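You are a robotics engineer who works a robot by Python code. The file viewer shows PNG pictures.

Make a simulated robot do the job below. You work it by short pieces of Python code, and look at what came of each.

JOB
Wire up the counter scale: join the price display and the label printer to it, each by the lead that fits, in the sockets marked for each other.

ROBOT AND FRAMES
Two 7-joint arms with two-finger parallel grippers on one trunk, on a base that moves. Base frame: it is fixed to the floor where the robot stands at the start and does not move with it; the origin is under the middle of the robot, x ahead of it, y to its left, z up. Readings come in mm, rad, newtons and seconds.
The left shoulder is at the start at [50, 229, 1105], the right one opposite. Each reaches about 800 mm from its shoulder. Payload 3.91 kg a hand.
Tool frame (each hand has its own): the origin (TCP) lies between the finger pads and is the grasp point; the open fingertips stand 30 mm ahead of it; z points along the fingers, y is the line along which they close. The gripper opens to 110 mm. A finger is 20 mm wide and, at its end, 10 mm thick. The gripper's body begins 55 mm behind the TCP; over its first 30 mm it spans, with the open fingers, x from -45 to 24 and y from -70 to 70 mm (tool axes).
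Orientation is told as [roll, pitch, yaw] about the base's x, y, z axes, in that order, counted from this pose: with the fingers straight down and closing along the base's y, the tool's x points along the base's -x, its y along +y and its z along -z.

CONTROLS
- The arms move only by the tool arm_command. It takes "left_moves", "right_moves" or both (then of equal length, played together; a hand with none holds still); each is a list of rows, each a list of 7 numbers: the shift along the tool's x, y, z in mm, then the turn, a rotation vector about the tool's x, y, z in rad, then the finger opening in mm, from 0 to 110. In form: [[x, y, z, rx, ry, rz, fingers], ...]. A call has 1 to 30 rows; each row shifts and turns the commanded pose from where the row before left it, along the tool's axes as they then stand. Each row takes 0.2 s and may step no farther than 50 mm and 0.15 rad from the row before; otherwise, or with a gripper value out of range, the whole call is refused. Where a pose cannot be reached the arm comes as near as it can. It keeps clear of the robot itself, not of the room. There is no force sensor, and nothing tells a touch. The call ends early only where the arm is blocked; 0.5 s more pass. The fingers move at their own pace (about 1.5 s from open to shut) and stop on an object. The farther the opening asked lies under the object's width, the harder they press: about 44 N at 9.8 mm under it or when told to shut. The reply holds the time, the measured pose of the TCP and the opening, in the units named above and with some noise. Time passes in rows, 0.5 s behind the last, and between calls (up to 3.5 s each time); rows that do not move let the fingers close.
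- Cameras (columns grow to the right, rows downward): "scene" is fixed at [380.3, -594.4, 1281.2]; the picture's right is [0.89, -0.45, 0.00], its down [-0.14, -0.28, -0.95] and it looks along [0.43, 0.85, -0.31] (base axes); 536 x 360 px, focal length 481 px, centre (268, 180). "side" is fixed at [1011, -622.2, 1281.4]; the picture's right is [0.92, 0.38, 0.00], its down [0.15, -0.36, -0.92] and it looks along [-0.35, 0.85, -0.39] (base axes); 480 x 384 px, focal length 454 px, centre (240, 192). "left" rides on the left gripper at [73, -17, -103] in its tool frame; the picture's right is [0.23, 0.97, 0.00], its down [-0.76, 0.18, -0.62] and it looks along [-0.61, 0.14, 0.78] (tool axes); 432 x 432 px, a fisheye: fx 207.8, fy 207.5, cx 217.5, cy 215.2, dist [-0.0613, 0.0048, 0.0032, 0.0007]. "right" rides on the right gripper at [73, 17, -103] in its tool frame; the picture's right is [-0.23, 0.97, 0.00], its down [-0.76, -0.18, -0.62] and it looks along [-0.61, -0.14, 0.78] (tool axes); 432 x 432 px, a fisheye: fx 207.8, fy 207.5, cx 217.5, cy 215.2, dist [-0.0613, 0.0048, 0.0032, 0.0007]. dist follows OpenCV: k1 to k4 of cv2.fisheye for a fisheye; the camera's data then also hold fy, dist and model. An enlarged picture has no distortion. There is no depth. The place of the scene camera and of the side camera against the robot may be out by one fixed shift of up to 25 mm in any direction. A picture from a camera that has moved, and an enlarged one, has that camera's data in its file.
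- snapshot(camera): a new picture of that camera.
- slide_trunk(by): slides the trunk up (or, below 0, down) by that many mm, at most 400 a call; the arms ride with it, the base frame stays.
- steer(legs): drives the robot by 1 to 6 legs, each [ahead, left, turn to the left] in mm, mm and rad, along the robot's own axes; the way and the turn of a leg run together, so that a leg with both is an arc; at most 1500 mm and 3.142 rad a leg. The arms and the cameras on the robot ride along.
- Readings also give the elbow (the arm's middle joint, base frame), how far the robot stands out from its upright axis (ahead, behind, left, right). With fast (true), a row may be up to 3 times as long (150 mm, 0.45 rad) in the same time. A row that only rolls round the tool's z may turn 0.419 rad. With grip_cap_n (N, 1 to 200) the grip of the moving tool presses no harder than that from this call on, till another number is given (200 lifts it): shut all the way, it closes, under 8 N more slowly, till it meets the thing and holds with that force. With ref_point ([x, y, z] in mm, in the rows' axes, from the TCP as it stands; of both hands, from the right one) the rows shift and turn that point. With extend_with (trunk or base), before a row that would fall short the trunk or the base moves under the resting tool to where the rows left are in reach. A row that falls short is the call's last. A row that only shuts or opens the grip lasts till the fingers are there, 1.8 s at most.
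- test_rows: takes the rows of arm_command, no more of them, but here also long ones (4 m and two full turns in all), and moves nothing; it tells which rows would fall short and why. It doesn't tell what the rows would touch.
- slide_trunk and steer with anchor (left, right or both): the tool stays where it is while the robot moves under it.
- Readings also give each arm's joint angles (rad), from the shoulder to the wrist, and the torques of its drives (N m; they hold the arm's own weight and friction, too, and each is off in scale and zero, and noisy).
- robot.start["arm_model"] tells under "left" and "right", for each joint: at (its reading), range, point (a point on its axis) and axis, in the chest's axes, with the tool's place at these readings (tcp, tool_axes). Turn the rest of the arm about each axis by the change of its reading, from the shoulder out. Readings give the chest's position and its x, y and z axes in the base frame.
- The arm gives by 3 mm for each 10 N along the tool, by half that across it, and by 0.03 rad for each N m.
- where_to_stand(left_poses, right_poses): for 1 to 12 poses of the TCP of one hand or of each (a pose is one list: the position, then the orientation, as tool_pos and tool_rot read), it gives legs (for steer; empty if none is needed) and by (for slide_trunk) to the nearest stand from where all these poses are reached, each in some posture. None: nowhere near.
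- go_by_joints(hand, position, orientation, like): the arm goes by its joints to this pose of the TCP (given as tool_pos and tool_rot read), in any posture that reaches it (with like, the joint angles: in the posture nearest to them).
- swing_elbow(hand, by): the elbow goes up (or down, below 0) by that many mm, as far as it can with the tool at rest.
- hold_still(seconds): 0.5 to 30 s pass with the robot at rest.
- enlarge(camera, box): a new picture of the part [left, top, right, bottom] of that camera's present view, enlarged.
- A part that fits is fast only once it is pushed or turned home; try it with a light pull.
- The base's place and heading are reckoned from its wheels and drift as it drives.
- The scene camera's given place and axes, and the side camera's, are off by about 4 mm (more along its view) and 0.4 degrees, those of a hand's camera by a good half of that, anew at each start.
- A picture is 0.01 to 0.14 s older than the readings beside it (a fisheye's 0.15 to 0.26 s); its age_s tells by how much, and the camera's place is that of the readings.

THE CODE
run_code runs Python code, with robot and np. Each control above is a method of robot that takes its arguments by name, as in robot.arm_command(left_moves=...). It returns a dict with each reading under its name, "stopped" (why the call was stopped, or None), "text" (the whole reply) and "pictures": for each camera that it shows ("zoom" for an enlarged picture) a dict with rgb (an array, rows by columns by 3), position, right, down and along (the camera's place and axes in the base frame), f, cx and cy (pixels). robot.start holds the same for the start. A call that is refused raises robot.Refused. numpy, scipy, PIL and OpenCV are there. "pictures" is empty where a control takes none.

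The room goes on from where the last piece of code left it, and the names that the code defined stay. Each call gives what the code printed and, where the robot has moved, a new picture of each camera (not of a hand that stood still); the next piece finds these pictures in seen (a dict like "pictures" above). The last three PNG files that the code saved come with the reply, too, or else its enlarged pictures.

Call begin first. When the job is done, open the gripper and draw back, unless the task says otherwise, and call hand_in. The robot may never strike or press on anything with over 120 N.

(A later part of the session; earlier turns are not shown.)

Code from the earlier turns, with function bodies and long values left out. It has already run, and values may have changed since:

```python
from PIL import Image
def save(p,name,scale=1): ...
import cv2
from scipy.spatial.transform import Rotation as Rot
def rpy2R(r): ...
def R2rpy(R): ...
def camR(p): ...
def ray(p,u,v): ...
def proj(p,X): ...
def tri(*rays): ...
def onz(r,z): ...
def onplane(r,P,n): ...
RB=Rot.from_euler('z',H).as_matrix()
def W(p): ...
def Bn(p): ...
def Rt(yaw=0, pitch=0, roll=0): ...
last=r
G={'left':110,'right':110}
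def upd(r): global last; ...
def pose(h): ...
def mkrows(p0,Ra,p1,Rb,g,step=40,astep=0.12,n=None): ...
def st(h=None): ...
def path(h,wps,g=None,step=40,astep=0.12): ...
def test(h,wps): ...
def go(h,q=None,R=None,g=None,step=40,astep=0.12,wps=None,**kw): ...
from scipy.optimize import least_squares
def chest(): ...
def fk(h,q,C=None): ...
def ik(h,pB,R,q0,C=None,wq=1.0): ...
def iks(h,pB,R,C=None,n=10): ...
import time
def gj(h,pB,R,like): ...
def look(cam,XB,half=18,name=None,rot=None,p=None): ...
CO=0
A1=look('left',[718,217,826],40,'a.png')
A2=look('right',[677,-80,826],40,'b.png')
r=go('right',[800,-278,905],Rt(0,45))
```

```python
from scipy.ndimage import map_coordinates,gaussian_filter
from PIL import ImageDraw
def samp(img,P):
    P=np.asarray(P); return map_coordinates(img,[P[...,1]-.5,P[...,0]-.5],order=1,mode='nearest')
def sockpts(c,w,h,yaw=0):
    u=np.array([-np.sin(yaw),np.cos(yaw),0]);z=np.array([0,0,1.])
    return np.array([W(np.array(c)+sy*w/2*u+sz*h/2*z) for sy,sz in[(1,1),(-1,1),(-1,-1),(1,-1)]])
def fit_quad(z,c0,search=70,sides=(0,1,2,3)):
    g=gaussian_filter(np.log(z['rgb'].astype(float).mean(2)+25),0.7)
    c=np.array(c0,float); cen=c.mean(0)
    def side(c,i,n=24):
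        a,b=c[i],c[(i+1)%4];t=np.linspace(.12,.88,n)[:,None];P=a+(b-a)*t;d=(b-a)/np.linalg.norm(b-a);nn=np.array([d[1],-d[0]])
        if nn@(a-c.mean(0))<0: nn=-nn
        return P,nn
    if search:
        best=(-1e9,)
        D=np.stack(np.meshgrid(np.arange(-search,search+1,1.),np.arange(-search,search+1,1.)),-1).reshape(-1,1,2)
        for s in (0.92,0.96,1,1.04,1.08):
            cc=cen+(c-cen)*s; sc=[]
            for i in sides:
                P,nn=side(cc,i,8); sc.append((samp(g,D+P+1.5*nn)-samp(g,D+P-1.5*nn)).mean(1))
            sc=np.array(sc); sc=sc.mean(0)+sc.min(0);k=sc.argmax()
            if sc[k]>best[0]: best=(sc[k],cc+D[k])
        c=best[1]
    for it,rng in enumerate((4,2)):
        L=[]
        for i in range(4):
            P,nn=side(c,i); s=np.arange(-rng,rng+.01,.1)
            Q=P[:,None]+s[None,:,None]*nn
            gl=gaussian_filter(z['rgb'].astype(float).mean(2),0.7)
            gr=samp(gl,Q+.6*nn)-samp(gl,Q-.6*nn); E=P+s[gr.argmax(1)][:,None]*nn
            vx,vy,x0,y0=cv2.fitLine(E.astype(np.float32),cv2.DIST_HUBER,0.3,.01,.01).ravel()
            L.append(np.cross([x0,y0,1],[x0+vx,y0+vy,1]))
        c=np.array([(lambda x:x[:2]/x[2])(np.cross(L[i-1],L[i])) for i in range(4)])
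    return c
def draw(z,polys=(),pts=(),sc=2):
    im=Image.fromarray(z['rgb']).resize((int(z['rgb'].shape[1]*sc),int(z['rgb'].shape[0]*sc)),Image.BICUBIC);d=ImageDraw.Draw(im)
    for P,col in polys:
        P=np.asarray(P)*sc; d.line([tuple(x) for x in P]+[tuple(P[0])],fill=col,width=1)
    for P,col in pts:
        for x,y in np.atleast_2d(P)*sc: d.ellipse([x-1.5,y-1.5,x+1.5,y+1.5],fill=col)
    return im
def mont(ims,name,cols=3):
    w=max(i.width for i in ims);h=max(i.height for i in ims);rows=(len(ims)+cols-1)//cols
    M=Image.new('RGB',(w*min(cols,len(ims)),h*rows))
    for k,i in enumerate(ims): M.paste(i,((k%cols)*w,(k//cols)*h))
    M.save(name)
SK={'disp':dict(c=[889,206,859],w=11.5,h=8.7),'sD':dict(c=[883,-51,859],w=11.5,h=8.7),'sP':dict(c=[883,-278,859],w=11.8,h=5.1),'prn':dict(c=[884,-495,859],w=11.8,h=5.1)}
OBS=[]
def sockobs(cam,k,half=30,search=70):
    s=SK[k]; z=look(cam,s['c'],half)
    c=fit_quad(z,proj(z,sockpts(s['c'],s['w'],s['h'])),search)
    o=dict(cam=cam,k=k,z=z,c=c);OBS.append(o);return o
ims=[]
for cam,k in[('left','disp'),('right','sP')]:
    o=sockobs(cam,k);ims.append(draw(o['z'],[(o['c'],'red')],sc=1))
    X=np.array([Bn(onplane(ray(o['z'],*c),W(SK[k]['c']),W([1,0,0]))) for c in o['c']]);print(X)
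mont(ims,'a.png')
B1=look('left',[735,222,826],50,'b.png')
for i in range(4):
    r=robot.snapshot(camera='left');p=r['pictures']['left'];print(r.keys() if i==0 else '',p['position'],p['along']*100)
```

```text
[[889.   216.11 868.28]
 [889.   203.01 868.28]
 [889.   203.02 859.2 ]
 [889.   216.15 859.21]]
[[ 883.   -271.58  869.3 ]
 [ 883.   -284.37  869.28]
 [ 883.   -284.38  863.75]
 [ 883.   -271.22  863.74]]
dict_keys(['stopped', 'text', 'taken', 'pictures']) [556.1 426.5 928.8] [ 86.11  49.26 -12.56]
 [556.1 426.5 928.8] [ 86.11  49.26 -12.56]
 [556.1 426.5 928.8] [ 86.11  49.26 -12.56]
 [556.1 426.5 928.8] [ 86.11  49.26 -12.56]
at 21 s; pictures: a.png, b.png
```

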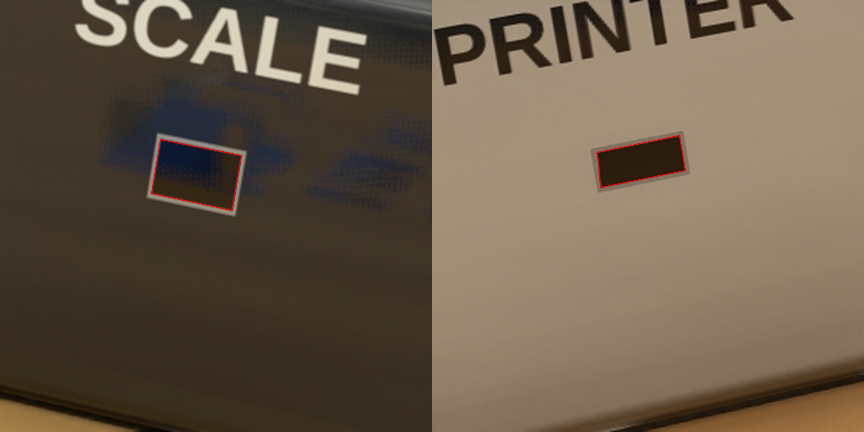

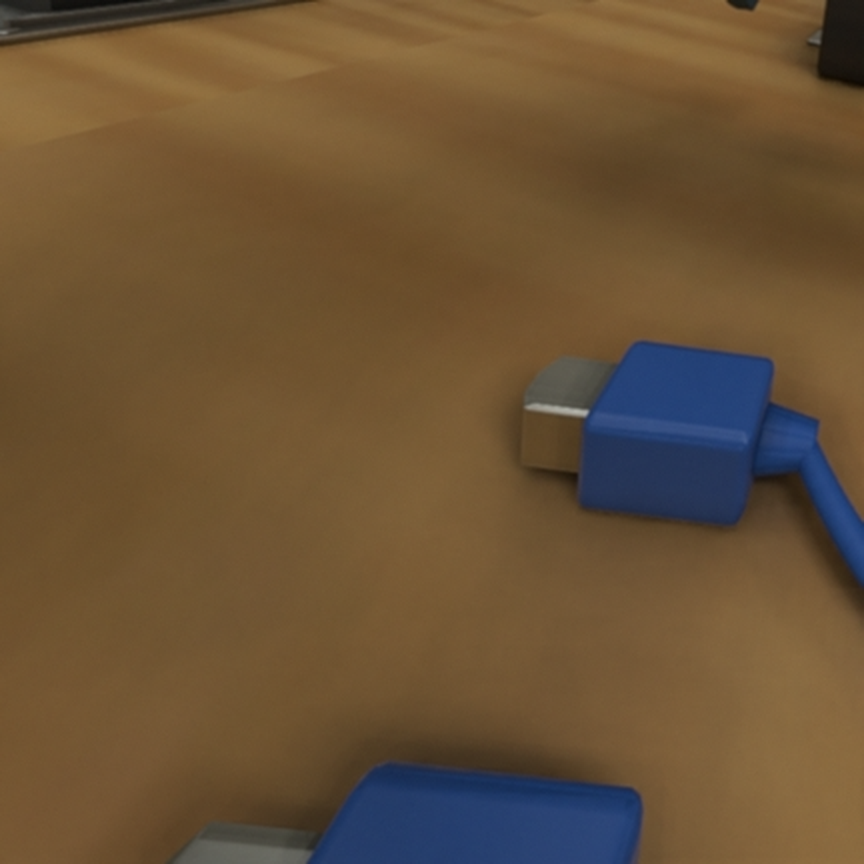

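```python
P=[]
for i in range(8):
    r=upd(robot.hold_still(seconds=0.5));P.append(r['left_tool_pos']+r['left_tool_rot']+r['right_tool_pos']+r['right_tool_rot'])
P=np.array(P)
with np.printoptions(precision=4): print(P.std(0)); print(P)
print(type(r['left_tool_pos']))
for h,wps in [('left',[([790,150,915],Rt(30,40)),([790,250,915],Rt(-30,40)),([780,206,960],Rt(0,25)),([780,206,930],Rt(0,45,20)),([780,206,930],Rt(0,45,-20)),([760,30,930],Rt(-20,40))]),('right',[([790,-320,915],Rt(30,40)),([790,-230,915],Rt(-30,40)),([780,-278,960],Rt(0,25)),([780,-278,930],Rt(0,45,20)),([780,-278,930],Rt(0,45,-20)),([760,-420,930],Rt(-20,40))])]:
    test(h,wps)
```

```text
[0.0331 0.0433 0.     0.     0.     0.     0.     0.05   0.0484 0.     0.     0.    ]
[[666.6   489.2   905.2    -0.001  -0.781   0.376 844.7    38.    903.6    -0.002  -0.777   0.385]
 [666.7   489.1   905.2    -0.001  -0.781   0.376 844.7    38.1   903.7    -0.002  -0.777   0.385]
 [666.6   489.1   905.2    -0.001  -0.781   0.376 844.7    38.2   903.7    -0.002  -0.777   0.385]
 [666.6   489.2   905.2    -0.001  -0.781   0.376 844.7    38.1   903.6    -0.002  -0.777   0.385]
 [666.6   489.2   905.2    -0.001  -0.781   0.376 844.7    38.1   903.6    -0.002  -0.777   0.385]
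 [666.6   489.2   905.2    -0.001  -0.781   0.376 844.7    38.1   903.7    -0.002  -0.777   0.385]
 [666.6   489.2   905.2    -0.001  -0.781   0.376 844.7    38.1   903.7    -0.002  -0.777   0.385]
 [666.6   489.2   905.2    -0.001  -0.781   0.376 844.7    38.1   903.7    -0.002  -0.777   0.385]]
<class 'list'>
every row is in reach
every row is in reach
at 25 s; pictures: scene, side
```

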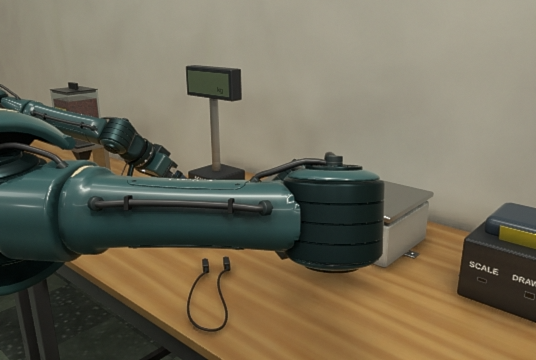

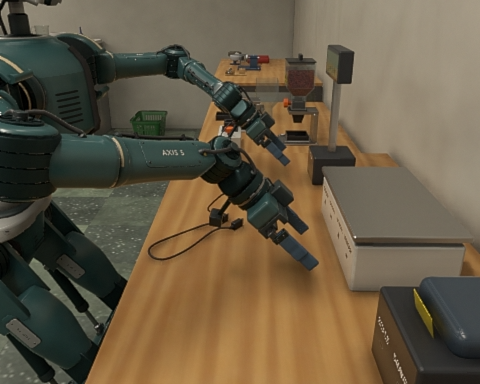

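```python
OBS=[];ims=[]
def addobs(h,k):
    o=sockobs(h,k);ims.append(draw(o['z'],[(o['c'],'red')],sc=.6))
addobs('left','disp');addobs('right','sP')
for h,k,wps in [('left','disp',[([790,150,915],Rt(30,40)),([790,250,915],Rt(-30,40)),([780,206,960],Rt(0,25)),([780,206,930],Rt(0,45,20)),([780,206,930],Rt(0,45,-20)),([720,206,930],Rt(0,45)),([825,206,905],Rt(0,30))]),('right','sP',[([790,-320,915],Rt(30,40)),([790,-230,915],Rt(-30,40)),([780,-278,960],Rt(0,25)),([780,-278,930],Rt(0,45,20)),([780,-278,930],Rt(0,45,-20)),([720,-278,930],Rt(0,45)),([820,-278,905],Rt(0,30))])]:
    for q,R in wps:
        r=go(h,q,R)
        if r.get('stopped'): raise SystemExit
        upd(robot.hold_still(seconds=0.5)); addobs(h,k)
mont(ims,'a.png',4);st()
```

```text
left B [825.26 204.6  905.9 ] z [ 0.5  -0.   -0.87] y [ 0.  1. -0.] grip 110.1 elbow [ 525.32  418.58 1121.2 ] q [ 1.65  0.72 -1.79  1.6   1.18 -1.09  1.02]
right B [ 819.84 -279.28  905.3 ] z [ 0.5   0.01 -0.87] y [-0.01  1.    0.  ] grip 110.1 elbow [ 488.12 -456.87 1118.5 ] q [ 1.65  0.9  -1.79  1.62  1.23 -1.03  0.84]
at 54 s; pictures: scene, right, left, side, a.png
```

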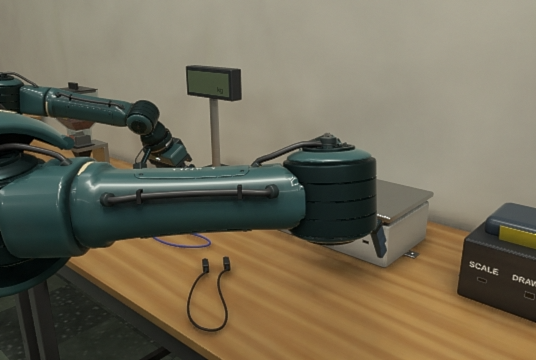

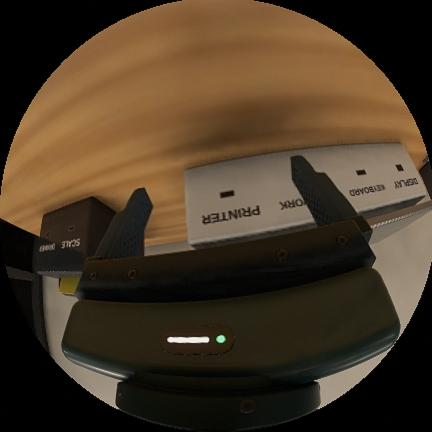

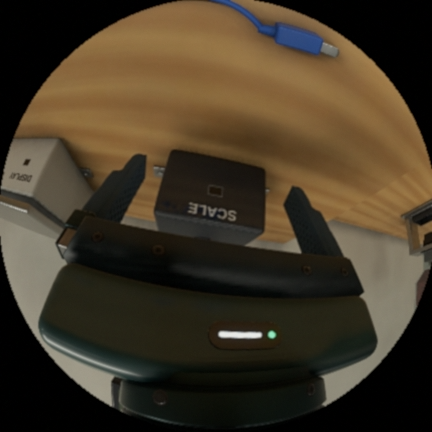

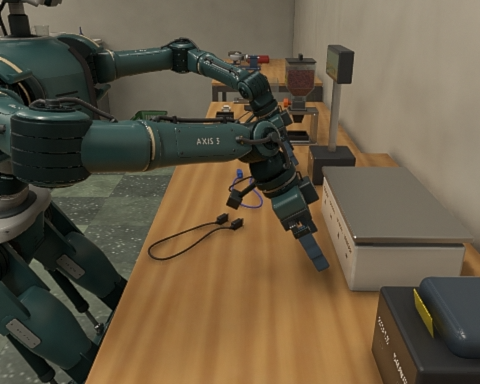

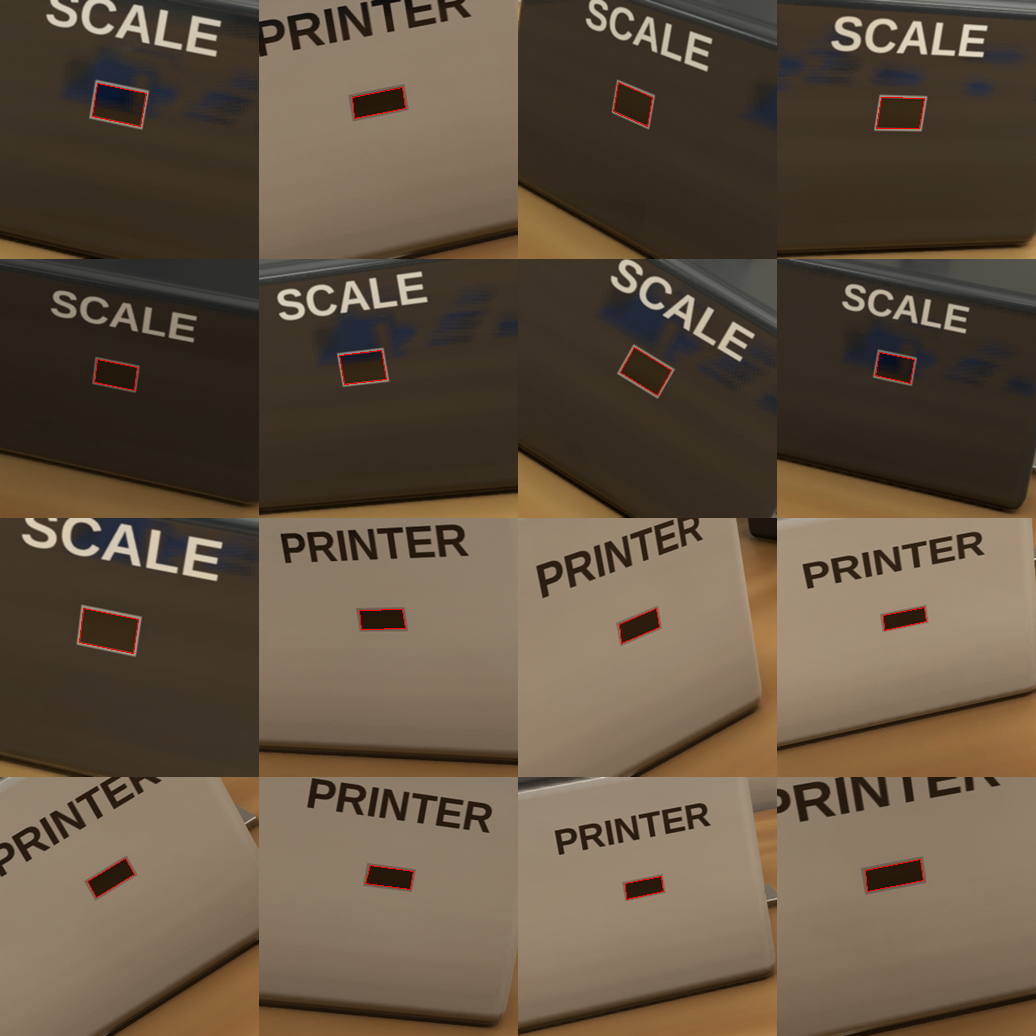

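```python
SK['disp'].update(c=[889,209.5,864],w=13,h=9);SK['sP'].update(c=[883,-278,866],w=13,h=5.5);SK['sD'].update(c=[883,-51,865],w=13,h=9);SK['prn'].update(c=[884,-495,865],w=13,h=5.5)
ims=[]
for h,ks,wps in [('right',['prn','sP'],[([770,-400,930],Rt(0,45))]),('right',['prn'],[([790,-470,915],Rt(0,40)),([790,-450,925],Rt(-25,35))]),('right',['sP','sD'],[([760,-150,930],Rt(0,45))]),('right',['sD'],[([790,-85,925],Rt(25,35)),([790,-51,915],Rt(0,40))]),('right',[],[([740,-250,950],Rt(0,30))]),('left',['disp','sD'],[([760,90,935],Rt(0,45))]),('left',['sD'],[([790,-10,925],Rt(-25,35)),([790,-20,915],Rt(0,40))])]:
    for q,R in wps:
        r=go(h,q,R)
        if r.get('stopped'): raise SystemExit
        upd(robot.hold_still(seconds=0.5))
        for k in ks: addobs(h,k)
mont(ims,'a.png',4);st()
```

```text
left B [789.85 -19.07 914.9 ] z [ 0.64  0.   -0.76] y [0. 1. 0.] grip 110.1 elbow [ 585.65  267.73 1111.  ] q [ 1.6   0.18 -1.74  1.55  0.89 -1.31  1.52]
right B [ 740.73 -248.99  950.  ] z [ 0.5   0.   -0.87] y [-0.  1. -0.] grip 110.1 elbow [ 454.75 -484.22 1113.3 ] q [ 1.62  1.03 -1.6   1.99  1.16 -1.28  1.02]
at 74 s; pictures: scene, right, left, side, a.png
```

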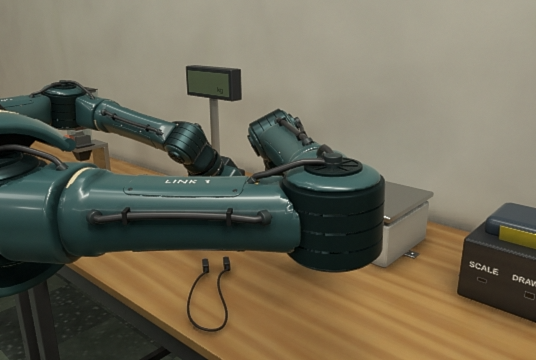

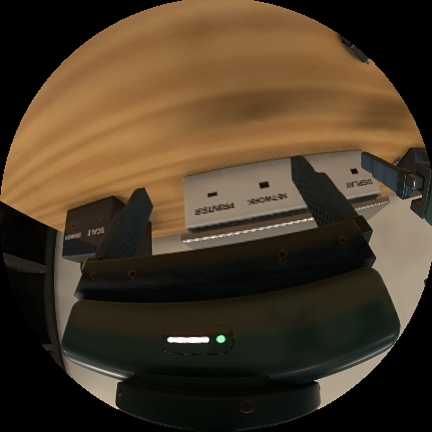

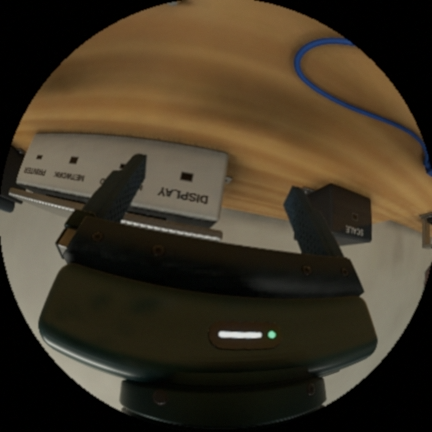

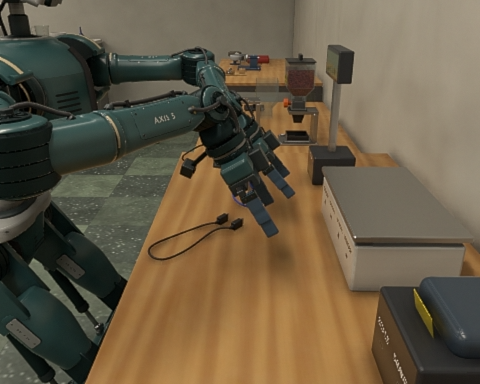

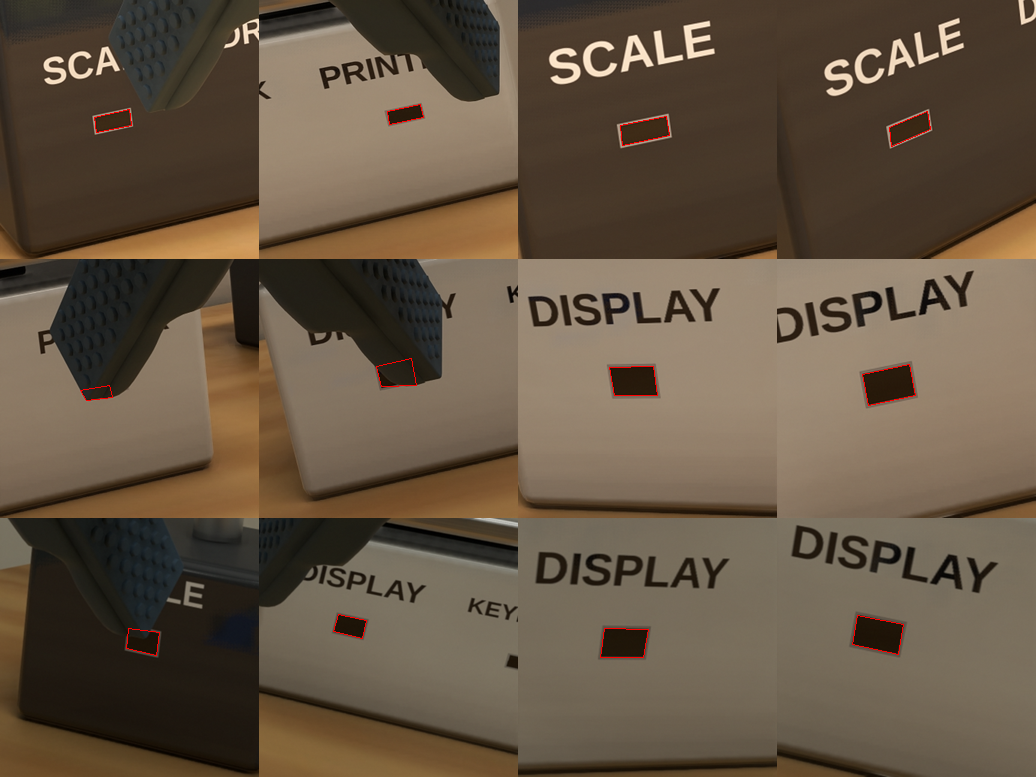

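```python
for i in (16+8,16+5,16+4): OBS.pop(i)
ims=[];addobs('left','disp');addobs('right','sD');addobs('right','sP');mont(ims,'a.png')
CAL={'left':np.zeros(6),'right':np.zeros(6)}
def corr(z,cal=None):
    # correction given in the tool frame
    if 'tool' not in z: return z
    c=CAL[z['cam']] if cal is None else cal
    Rtool=z['tool'][1]; z2=dict(z); dR=Rot.from_rotvec(Rtool@c[3:]).as_matrix()
    z2['position']=z['position']+Rtool@c[:3]
    for k in('right','down','along'): z2[k]=dR@z[k]
    return z2
keys=['disp','sD','sP','prn']
def resid(x,obs,detail=False):
    cal={'left':x[0:6],'right':x[6:12]};out=[]
    for o in obs:
        j=keys.index(o['k']); c=x[12+3*j:15+3*j]; w=x[24];hh=x[25] if j<2 else x[26]; yaw=x[27+(0,1,1,2)[j]]
        z=corr(o['z'],cal[o['cam']]); d=np.linalg.norm(W(c)-z['position'])
        e=(proj(z,sockpts(c,w if j<2 else x[30],hh,yaw))-o['c'])*d/z['f']
        m=e.mean(0)
        if detail: print(o['cam'],o['k'],m,np.abs(e-m).max().round(2))
        out+=list(m/0.15)+list((e-m).ravel()/0.05)
    return np.r_[out,x[0:3]/2.5,x[6:9]/2.5,x[3:6]/.005,x[9:12]/.005]
x0=np.r_[np.zeros(12),np.ravel([SK[k]['c'] for k in keys]),13,9,5.5,0,0,0,13]
s=least_squares(resid,x0,args=(OBS,),loss='soft_l1',x_scale='jac');x=s.x
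resid(x,OBS,True)
sd=np.sqrt(np.diag(np.linalg.inv(s.jac.T@s.jac)))
with np.printoptions(precision=4):print(x[:6],x[6:12]);print(x[12:24].reshape(4,3));print(x[24:]);print(sd)
```

```text
left disp [-1.37  0.52] 0.04
right sP [-0.36  0.13] 0.13
left disp [-0.31  0.16] 0.04
left disp [-0.01  0.11] 0.09
left disp [ 0.17 -0.37] 0.02
left disp [ 0.19 -0.12] 0.06
left disp [-0.03 -1.45] 0.03
left disp [-0.07  0.07] 0.04
left disp [ 0.24 -0.48] 0.02
right sP [-0.03  0.01] 0.11
right sP [ 0.01 -0.74] 0.16
right sP [-0.66  1.12] 0.13
right sP [0.07 1.46] 0.17
right sP [ 1.54 -1.19] 0.21
right sP [ 0.04 -1.42] 0.13
right sP [0.15 0.34] 0.17
right prn [2.14 0.78] 0.11
right sP [ 0.44 -0.36] 0.21
right prn [-0.03 -0.64] 0.16
right prn [-0.25 -0.01] 0.16
right sD [ 0.25 -0.03] 0.1
right sD [ 0.01 -0.23] 0.05
left sD [-0.25  0.75] 0.05
left sD [ 0.11 -0.29] 0.09
left sD [0.11 0.05] 0.05
left disp [0.01 0.03] 0.18
right sD [-3.29  0.08] 0.07
right sP [-1.81  0.71] 0.1
[-1.4707 -2.0049 -0.7287 -0.004   0.0005 -0.0035] [-0.2542 -0.9908  1.0563 -0.0019 -0.0025 -0.0057]
[[ 886.3512  209.1289  865.4295]
 [ 886.0222  -46.2968  865.0505]
 [ 885.1301 -276.2946  865.1059]
 [ 883.0515 -494.4924  865.2773]]
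[12.9104  8.9163  5.6553 -0.0022  0.0052  0.0096 13.1893]
[0.6084 0.5543 0.4455 0.0013 0.0023 0.001  0.7275 0.5386 0.6142 0.0015 0.0027 0.0013 0.3058 0.4324 0.3579 0.4346 0.4182 0.3932 0.2372 0.4691 0.3883 0.7407
 0.4488 0.5166 0.023  0.0211 0.0252 0.0035 0.0029 0.0065 0.0446]
at 74 s; pictures: a.png
```

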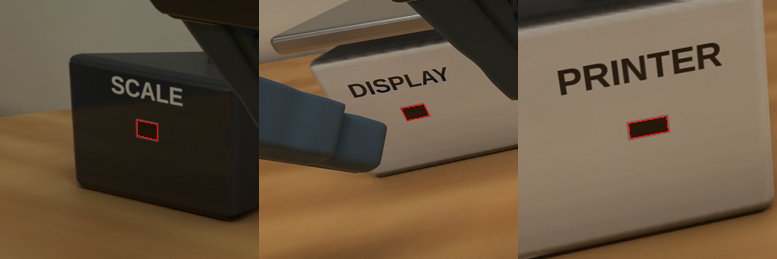

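```python
CAL={'left':x[0:6].copy(),'right':x[6:12].copy()}
for j,k in enumerate(keys): SK[k]['c']=x[12+3*j:15+3*j].copy()
VB=[A1];VK=[A2]
r=go('left',[740,120,950],Rt(0,30))
for q,R in[([690,222,900],Rt(0,35)),([735,190,900],Rt(60,25)),([755,222,900],Rt(0,0))]:
    r=go('left',q,R);upd(robot.hold_still(seconds=0.5));VB.append(look('left',[718,222,828],48))
for q,R in[([655,-80,900],Rt(0,35)),([665,-100,900],Rt(55,25)),([715,-80,900],Rt(0,0))]:
    r=go('right',q,R);upd(robot.hold_still(seconds=0.5));VK.append(look('right',[677,-78,828],50))
mont([draw(z,sc=1.2) for z in VB[1:]+VK[1:]],'a.png');st()
```

```text
left B [755.33 221.51 901.9 ] z [-0. -0. -1.] y [-0.  1. -0.] grip 110.1 elbow [ 529.07  415.57 1090.9 ] q [ 1.46  0.7  -1.49  1.48  1.49 -1.57  0.78]
right B [714.18 -78.6  898.5 ] z [-0.   -0.01 -1.  ] y [-0.01  1.   -0.01] grip 110.1 elbow [ 571.57 -339.16 1112.5 ] q [ 1.57  0.43 -1.66  1.56  1.57 -1.49  1.12]
at 90 s; pictures: scene, right, left, side, a.png
```

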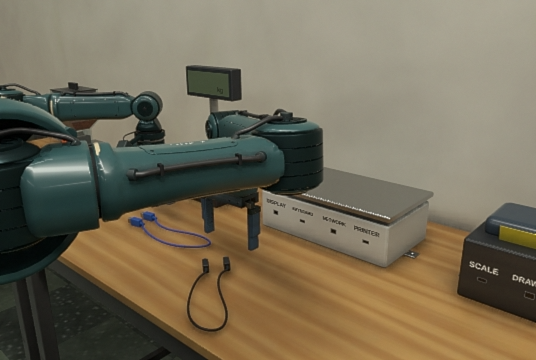

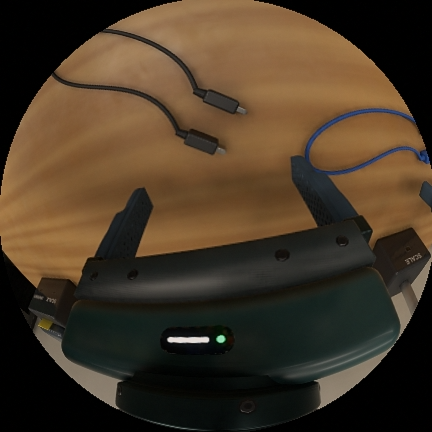

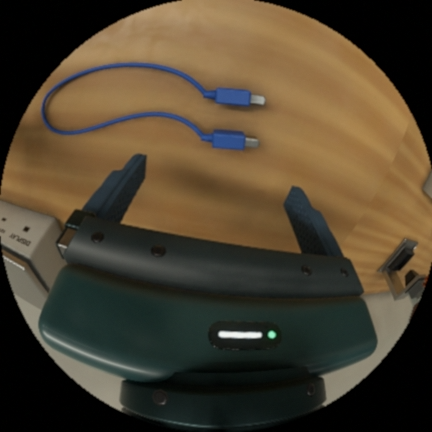

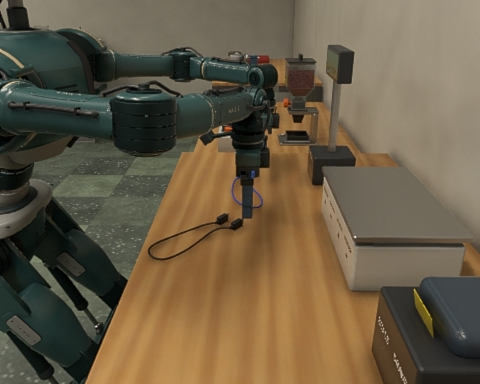

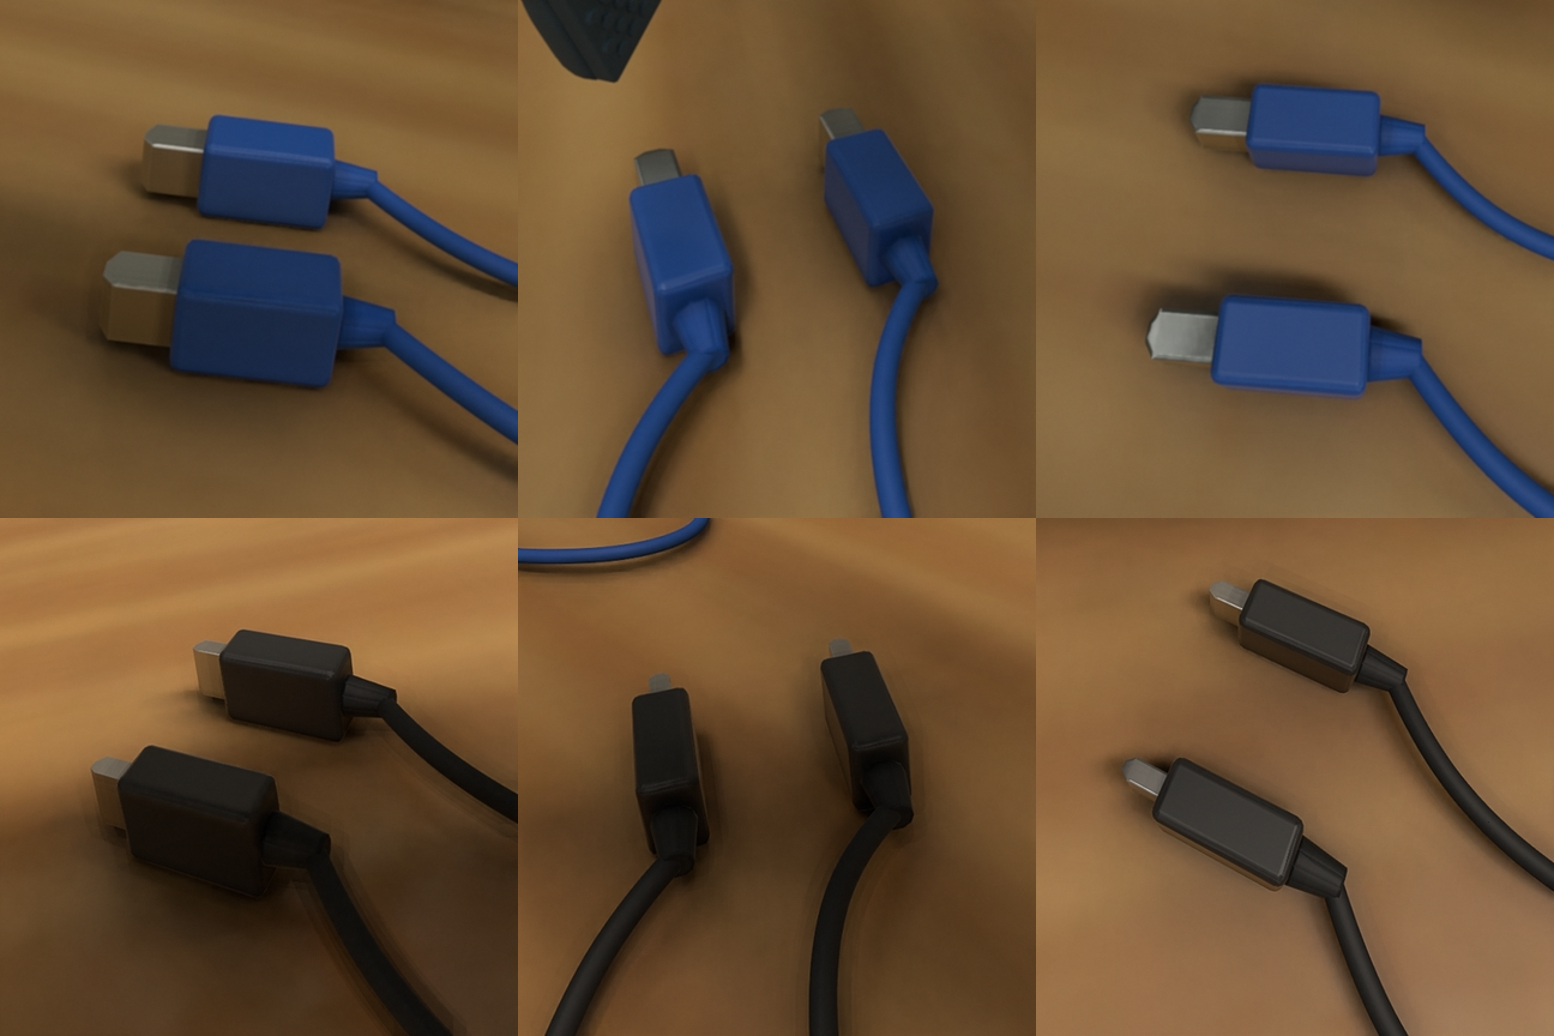

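```python
from scipy.spatial import ConvexHull
SPH=np.array([v for v in np.array(np.meshgrid([0,.5,1],[0,.5,1],[0,.5,1])).reshape(3,-1).T if v.max()==1]);SPH=SPH/np.linalg.norm(SPH,axis=1)[:,None]
SG=np.array(np.meshgrid([-1,1],[-1,1],[-1,1])).reshape(3,-1).T
def rbox(c,half,r): return np.concatenate([np.array(c)+s*(np.array(half)-r+SPH*r) for s in SG])
# plug frame: origin at centre of shoulder, x to the tip, y wide, z thin
DIM={'blue':dict(L=24,Wb=18,Tb=14,l=11,w=12,t=8,r=1.5),'black':dict(L=24,Wb=18,Tb=11,l=7,w=12,t=4.5,r=1.5)}
def parts(d):
    body=rbox([-d['L']/2,0,0],[d['L']/2,d['Wb']/2,d['Tb']/2],d['r'])
    ch=d.get('ch',1.5)
    tip=np.array([[xx,sy*(d['w']/2-0*i),sz*(d['t']/2-(ch*.9 if i==2 else 0))] for i,xx in enumerate((0,d['l']-ch,d['l'])) for sy in(-1,1) for sz in(-1,1)])
    an=np.linspace(0,2*np.pi,20,endpoint=False)
    boot=np.array([[xx,rr*np.cos(a),rr*np.sin(a)] for xx,rr in((-d['L'],d.get('b0',4.0)),(-d['L']-d.get('bl',8),d.get('b1',2.6))) for a in an])
    return [body,tip,boot]
def hulls(z,p,R,d): return [ConvexHull(proj(z,p+V@R.T)) for V in parts(d)]
def sdist(h,P): return (P@h.equations[:,:2].T+h.equations[:,2]).max(1)
def hullpts(h,ds=4):
    V=h.points[h.vertices];V=np.r_[V,V[:1]];seg=np.diff(V,axis=0);l=np.linalg.norm(seg,axis=1);cs=np.r_[0,np.cumsum(l)]
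    s=np.arange(0,cs[-1],ds);i=np.searchsorted(cs,s,side='right')-1;t=seg[i]/l[i,None]
    return V[i]+t*(s-cs[i])[:,None],np.stack([t[:,1],-t[:,0]],1)
def feat(z):
    if 'feat' not in z:
        im=z['rgb'].astype(float); lg=np.log(im+20)
        z['feat']=[gaussian_filter(c,0.8) for c in (lg.mean(2),1.0*(lg[...,2]-lg[...,0]))]
    return z['feat']
def edges(z,hs,rng,thr=0.06,use=(0,1,2),masks=()):
    out=[];F=feat(z);hh,ww=z['rgb'].shape[:2]
    for k in use:
        P,N=hullpts(hs[k]);ok=(P[:,0]>3)&(P[:,1]>3)&(P[:,0]<ww-3)&(P[:,1]<hh-3)
        for j,h2 in enumerate(hs):
            if j!=k: ok&=sdist(h2,P)>2.5
        for m in masks: ok&=sdist(m,P)>3
        P,N=P[ok],N[ok]
        if len(P)==0: out.append((k,P));continue
        s=np.arange(-rng,rng+.01,.2);Q=P[:,None]+s[None,:,None]*N[:,None]
        g=np.sqrt(sum((samp(f,Q+.8*N[:,None])-samp(f,Q-.8*N[:,None]))**2 for f in F))
        i=(g*np.exp(-.5*(s/rng)**2*.7)).argmax(1);good=(g[np.arange(len(i)),i]>thr)&(i>0)&(i<len(s)-1)
        out.append((k,(P+s[i][:,None]*N)[good]))
    return out
def Rplug(yaw,roll=0,pitch=0): return RB@Rot.from_euler('ZYX',[yaw,pitch,roll],degrees=True).as_matrix()
def ypr(R): return Rot.from_matrix(RB.T@R).as_euler('ZYX',degrees=True)
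def shifted(z,o):
    z2=dict(z);z2['cx']=z['cx']+o[0];z2['cy']=z['cy']+o[1];return z2
def drawplug(z,plugs,E=None,sc=1.2,extra=()):
    polys=[(h.points[h.vertices],'lime') for p,R,d in plugs for h in hulls(z,p,R,d)]+list(extra)
    return draw(z,polys,[(P,'red') for k,P in (E or []) if len(P)],sc)
CB=[corr(z) for z in VB];CK=[corr(z) for z in VK]
def tr(views,uvs): return tri(*[ray(z,u/1.2,v/1.2) for z,(u,v) in zip(views,uvs)])
# centres of the top faces
for nm,V,uv in[('b far',CB,[(271,135),(872-518,172),(1314-1036,115)]),('b near',CB,[(262,270),(680-518,232),(1292-1036,340)]),('k far',CK,[(289,652-518),(862-518,700-518),(1304-1036,622-518)]),('k near',CK,[(200,777-518),(664-518,738-518),(1227-1036,818-518)])]:
    X,e=tr(V[1:],uv);print(nm,Bn(X),e)
print([Bn(onz(ray(CB[3],(u-1036)/1.2,v/1.2),838)) for u,v in[(1219,338),(1367,346),(1252,113),(1380,119)]])
print([Bn(onz(ray(CK[3],(u-1036)/1.2,(v-518)/1.2),838)) for u,v in[(1166,786),(1290,849),(1252,596),(1362,647)]])
```

```text
b far [734.17 223.59 838.73] [0.32 1.21 1.14]
b near [695.84 216.76 837.28] [0.71 0.89 0.35]
k far [694.54 -88.07 834.4 ] [1.63 1.45 1.63]
k near [661.96 -63.95 835.08] [1.41 1.26 1.42]
[array([693.35, 229.49, 838.  ]), array([698.41, 203.32, 838.  ]), array([732.91, 236.42, 838.  ]), array([738.02, 209.78, 838.  ])]
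[array([670.28, -52.63, 838.  ]), array([655.44, -73.22, 838.  ]), array([702.83, -76.88, 838.  ]), array([687.05, -97.32, 838.  ])]
at 90 s; pictures: none, as the robot has not moved
```

```python
def align(z,plugs,R=16):
    F=feat(z);D=np.stack(np.meshgrid(np.arange(-R,R+1,1.),np.arange(-R,R+1,1.)),-1).reshape(-1,1,2);sc=0
    for p,Rp,d in plugs:
        hs=hulls(z,p,Rp,d);P,N=hullpts(hs[0]);ok=(sdist(hs[1],P)>2)&(sdist(hs[2],P)>2);P,N=P[ok],N[ok]
        sc=sc+np.minimum(np.sqrt(sum((samp(f,D+P+2*N)-samp(f,D+P-2*N))**2 for f in F)),.6).sum(1)
    return D[sc.argmax(),0]
def fitpair(views,col,init):
    names=['L','Wb','Tb','l','r','b0','b1','bl','w','t'];d0=dict(DIM[col]);d0.setdefault('b0',4);d0.setdefault('b1',2.6);d0.setdefault('bl',8)
    def un(x):
        d=dict(d0);d.update(dict(zip(names,x[:10])))
        return [(W([x[11+3*j],x[12+3*j],x[10]]),Rplug(x[13+3*j],90),d) for j in range(2)],x[17:].reshape(-1,2)
    x=np.r_[[d0[n] for n in names],init,np.zeros(2*len(views))]
    x[17:]=np.ravel([align(z,un(x)[0]) for z in views])
    for rng in(8,5,3,2):
        pl,off=un(x);E=[[edges(shifted(z,o),hulls(shifted(z,o),*p),rng) for p in pl] for z,o in zip(views,off)]
        def f(x):
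            pl,off=un(x);out=[]
            for z,o,Ez in zip(views,off,E):
                for p,e in zip(pl,Ez):
                    hs=hulls(shifted(z,o),*p)
                    for k,P in e:
                        if len(P): out.append(sdist(hs[k],P))
            return np.r_[np.concatenate(out),off.ravel()/2,(x[8]-12)*30,(x[9]-d0['t'])*30]
        x=least_squares(f,x,loss='cauchy',f_scale=.6,max_nfev=8,diff_step=None).x
    pl,off=un(x);print({k:round(v,2) for k,v in pl[0][2].items()},x[10:17],off.ravel())
    return pl,[drawplug(shifted(z,o),pl,Ez[0]+Ez[1]) for z,o,Ez in zip(views,off,E)]
t0=time.time()
DIM['blue'].update(L=26,Wb=19,Tb=15,l=11);DIM['black'].update(L=26,Wb=19,Tb=12,l=8)
plB,i1=fitpair(CB,'blue',[828.5,731.7,236.4,101,693.4,229.6,101]);plK,i2=fitpair(CK,'black',[825.5,702.5,-77.8,53,669.6,-53.4,54])
mont(i1[1:]+i2[1:],'a.png');print(time.time()-t0)
```

```text
{'L': np.float64(28.02), 'Wb': np.float64(17.93), 'Tb': np.float64(13.92), 'l': np.float64(11.67), 'w': np.float64(12.01), 't': np.float64(7.86), 'r': np.float64(2.17), 'b0': np.float64(4.34), 'b1': np.float64(3.18), 'bl': np.float64(7.87)} [829.15 733.25 237.68  99.29 693.66 230.85  99.44] [-3.09  3.67 -0.1   0.96 -4.3   0.69  0.95  1.64]
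{'L': np.float64(27.96), 'Wb': np.float64(17.8), 'Tb': np.float64(11.95), 'l': np.float64(8.85), 'w': np.float64(12.0), 't': np.float64(4.49), 'r': np.float64(2.02), 'b0': np.float64(4.43), 'b1': np.float64(3.13), 'bl': np.float64(8.65)} [825.81 702.95 -77.6   53.01 670.56 -53.27  53.09] [-4.55 -2.98 -1.11 -2.25 -7.85 -2.18 -6.32 -2.66]
8.514512777328491
at 90 s; pictures: a.png
```

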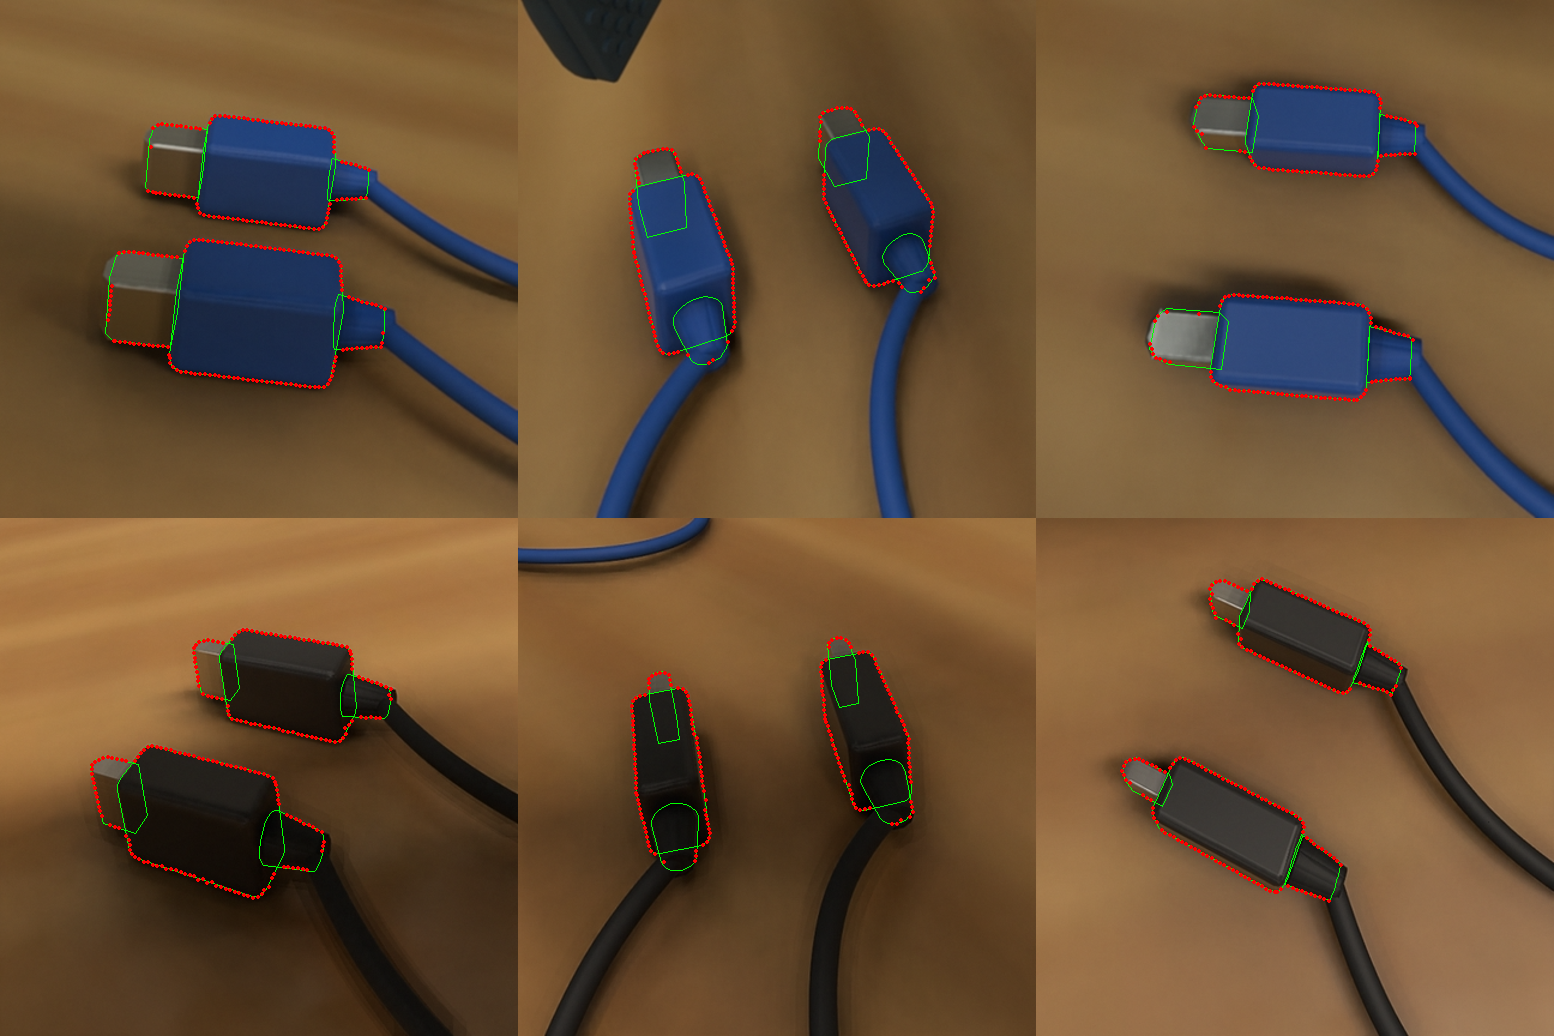

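```python
DIM['blue'].update(L=28,Wb=18,Tb=14,l=12,w=12,t=8,r=2,b0=4.4,b1=3.1,bl=9)
DIM['black'].update(L=28,Wb=18,Tb=12,l=9,w=12,t=4.5,r=2,b0=4.4,b1=3.1,bl=9)
ZT=820
r=go('left',[700,260,980],Rt(0,20))
gc=np.array([702.95,-77.6,0])-14*np.array([np.cos(np.radians(53)),np.sin(np.radians(53)),0])
r=go('right',gc+[0,0,885],Rt(53,0),g=34);print(gc);st('right')
def rel(h,d=(0,0,0),rv=(0,0,0),n=1,g=None,**kw):
    # d, rv in bench axes
    if g is not None: G[h]=g
    p,R=pose(h); R1=Rot.from_rotvec(W(rv)).as_matrix()@R
    return upd(robot.arm_command(**{h+'_moves':mkrows(p,R,p+W(d),R1,G[h],n=n)},**kw))
for d in [(0,0,0)]*3+[(0,.3,0)]*4+[(0,-.3,0)]*4+[(0,0,.3)]*4+[(0,0,-.3)]*4:
    rel('right',d);print(d,Bn(pose('right')[0]),last['right_tool_rot'],last['right_grip_width'],last['chest position'])
```

```text
[694.52 -88.78   0.  ]
right B [694.96 -89.22 886.6 ] z [ 0.01 -0.   -1.  ] y [-0.8   0.6  -0.01] grip 33.8 elbow [ 561.38 -358.13 1106.1 ] q [ 1.58  0.5  -1.67  1.68  1.56 -1.47  0.26]
(0, 0, 0) [695.11 -89.38 886.2 ] [-0.005, -0.003, 1.299] 33.8 [213.1, 86.3, 1106.1]
(0, 0, 0) [695.11 -89.38 886.1 ] [-0.005, -0.002, 1.298] 33.8 [213.0, 86.2, 1106.1]
(0, 0, 0) [695.05 -89.25 886.1 ] [-0.005, -0.002, 1.298] 33.8 [213.0, 86.2, 1106.1]
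(0, 0.3, 0) [695.05 -89.25 886.1 ] [-0.005, -0.002, 1.298] 33.8 [213.0, 86.2, 1106.1]
(0, 0.3, 0) [695.05 -89.25 886.1 ] [-0.005, -0.002, 1.298] 33.8 [213.0, 86.2, 1106.1]
(0, 0.3, 0) [693.66 -87.62 885.2 ] [-0.005, -0.002, 1.298] 33.8 [213.0, 86.2, 1106.1]
(0, 0.3, 0) [693.7  -87.53 885.1 ] [-0.005, -0.002, 1.298] 33.8 [213.0, 86.2, 1106.1]
(0, -0.3, 0) [693.7  -87.53 885.1 ] [-0.005, -0.002, 1.298] 33.8 [213.0, 86.2, 1106.1]
(0, -0.3, 0) [694.88 -87.79 886.1 ] [-0.005, -0.002, 1.298] 33.8 [213.0, 86.2, 1106.1]
(0, -0.3, 0) [694.98 -87.82 886.1 ] [-0.005, -0.002, 1.298] 33.8 [213.0, 86.2, 1106.1]
(0, -0.3, 0) [694.94 -87.92 886.1 ] [-0.005, -0.002, 1.298] 33.8 [213.0, 86.2, 1106.1]
(0, 0, 0.3) [694.94 -87.92 886.1 ] [-0.005, -0.002, 1.298] 33.8 [213.0, 86.2, 1106.1]
(0, 0, 0.3) [694.94 -87.92 886.1 ] [-0.005, -0.002, 1.298] 33.8 [213.0, 86.2, 1106.1]
(0, 0, 0.3) [694.94 -87.92 886.1 ] [-0.005, -0.002, 1.298] 33.8 [213.0, 86.2, 1106.1]
(0, 0, 0.3) [693.31 -89.31 888.1 ] [-0.005, -0.002, 1.299] 33.8 [213.0, 86.2, 1106.1]
(0, 0, -0.3) [693.4  -89.35 888.2 ] [-0.005, -0.002, 1.298] 33.8 [213.0, 86.2, 1106.1]
(0, 0, -0.3) [694.85 -89.5  887.  ] [-0.005, -0.002, 1.298] 33.8 [213.0, 86.3, 1106.1]
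(0, 0, -0.3) [694.85 -89.5  886.9 ] [-0.005, -0.002, 1.298] 33.8 [213.0, 86.2, 1106.1]
(0, 0, -0.3) [694.75 -89.46 886.9 ] [-0.005, -0.002, 1.298] 33.8 [213.0, 86.2, 1106.1]
at 100 s; pictures: scene, right, left, side
```

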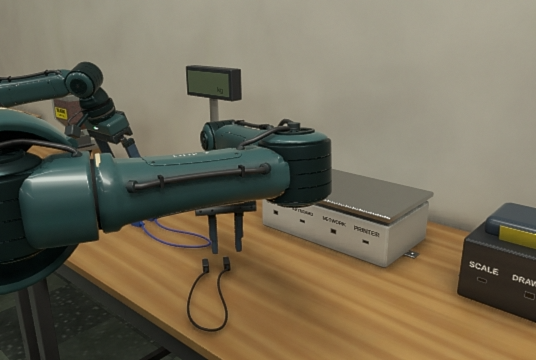

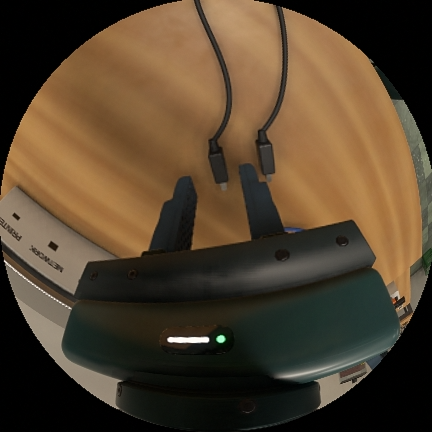

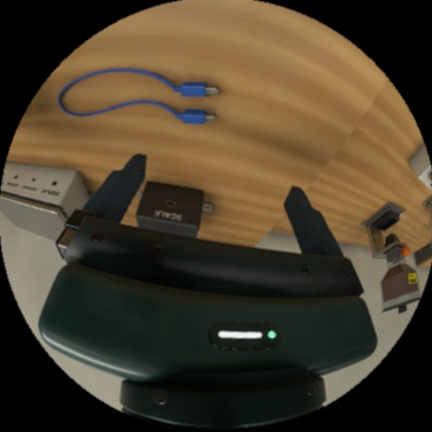

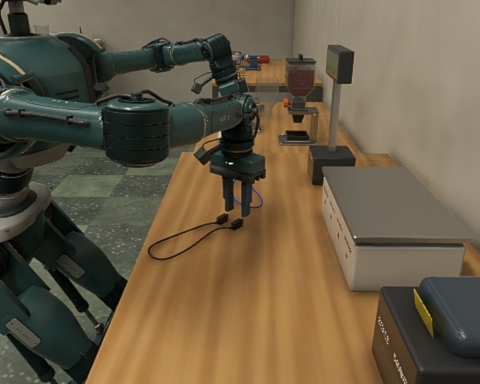

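```python
def fingers(h,zt=30,z0=0):
    p,R=pose(h);g=last[h+'_grip_width']
    return [np.array([p+R@np.array([sx*10,s*yy,zz]) for sx in(-1,1) for yy in(g/2,g/2+10) for zz in(z0,zt)]) for s in(-1,1)]
def padpoly(z,h):
    p,R=pose(h);g=last[h+'_grip_width']
    return [(proj(z,np.array([p+R@np.array([xx,s*g/2,zz]) for xx,zz in[(10,0),(10,30),(-10,30),(-10,0)]])),'yellow') for s in(-1,1)]
def fitplug(views,col,p,R,mode='table',rngs=(8,5,3,2),masks=None,do_align=True,offs=0,prior=(3,.08),use=(0,1,2)):
    d=DIM[col];n=len(views);p0,R0_=p.copy(),R.copy()
    def un(x): return p0+x[:3],Rot.from_rotvec(x[3:6]).as_matrix()@R0_,x[6:].reshape(-1,2)
    x=np.zeros(6+2*n)
    if do_align: x[6:]=np.ravel([align(z,[(p,R,d)],do_align if do_align>1 else 20) for z in views])
    for rng in rngs:
        p,R,off=un(x);E=[edges(shifted(z,o),hulls(shifted(z,o),p,R,d),rng,use=use,masks=(masks[i] if masks else ())) for i,(z,o) in enumerate(zip(views,off))]
        def f(x):
            p,R,off=un(x);out=[]
            for z,o,e in zip(views,off,E):
                hs=hulls(shifted(z,o),p,R,d)
                for k,P in e:
                    if len(P): r_=sdist(hs[k],P);out.append(np.sign(r_)*.6*np.sqrt(np.log1p((r_/.6)**2)))
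            pr=np.r_[x[:3]/prior[0]*.5,x[3:6]/prior[1]*.5]
            if mode=='table': pr=np.r_[pr,x[2]*3,x[3:5]*100]
            return np.r_[np.concatenate(out),off.ravel()/(offs or .1),pr]
        if not offs and np.abs(x[6:]).max()>0.5:
            # turn the image shift into a shift of the plug
            x[:3]=tri(*[ray(z,*proj(shifted(z,o),p)) for z,o in zip(views,off)],(p,np.array([1.,0,0])) if 0 else ray(views[0],*proj(shifted(views[0],off[0]),p)))[0]-p0 if n>1 else (onz(ray(views[0],*proj(shifted(views[0],off[0]),p)),p[2]) if mode=='table' else onplane(ray(views[0],*proj(shifted(views[0],off[0]),p)),p,views[0]['along']))-p0
            x[6:]=0
        s=least_squares(f,x,max_nfev=15,x_scale=np.r_[1,1,1,.02,.02,.02,np.ones(2*n)]);x=s.x
    p,R,off=un(x)
    return p,R,off,E
def intool(h,p,R):
    tp,tR=pose(h);return tR.T@(p-tp),tR.T@R
z=corr(look('right',gc+[0,0,840],50))
p,R,off,E=fitplug([z],'black',W([702.95,-77.6,829]),Rplug(53,90))
print(Bn(p),ypr(R),intool('right',p-14*R[:,0],R))
drawplug(z,[(p,R,DIM['black'])],E[0],2,padpoly(z,'right')).save('a.png')
```

```text
[702.14 -77.82 828.72] [52.63  0.11 89.3 ] (array([ 0.39,  1.49, 58.15]), array([[-1.  , -0.  , -0.  ],
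       [ 0.  ,  0.01, -1.  ],
       [ 0.  , -1.  , -0.01]]))
at 100 s; pictures: a.png
```

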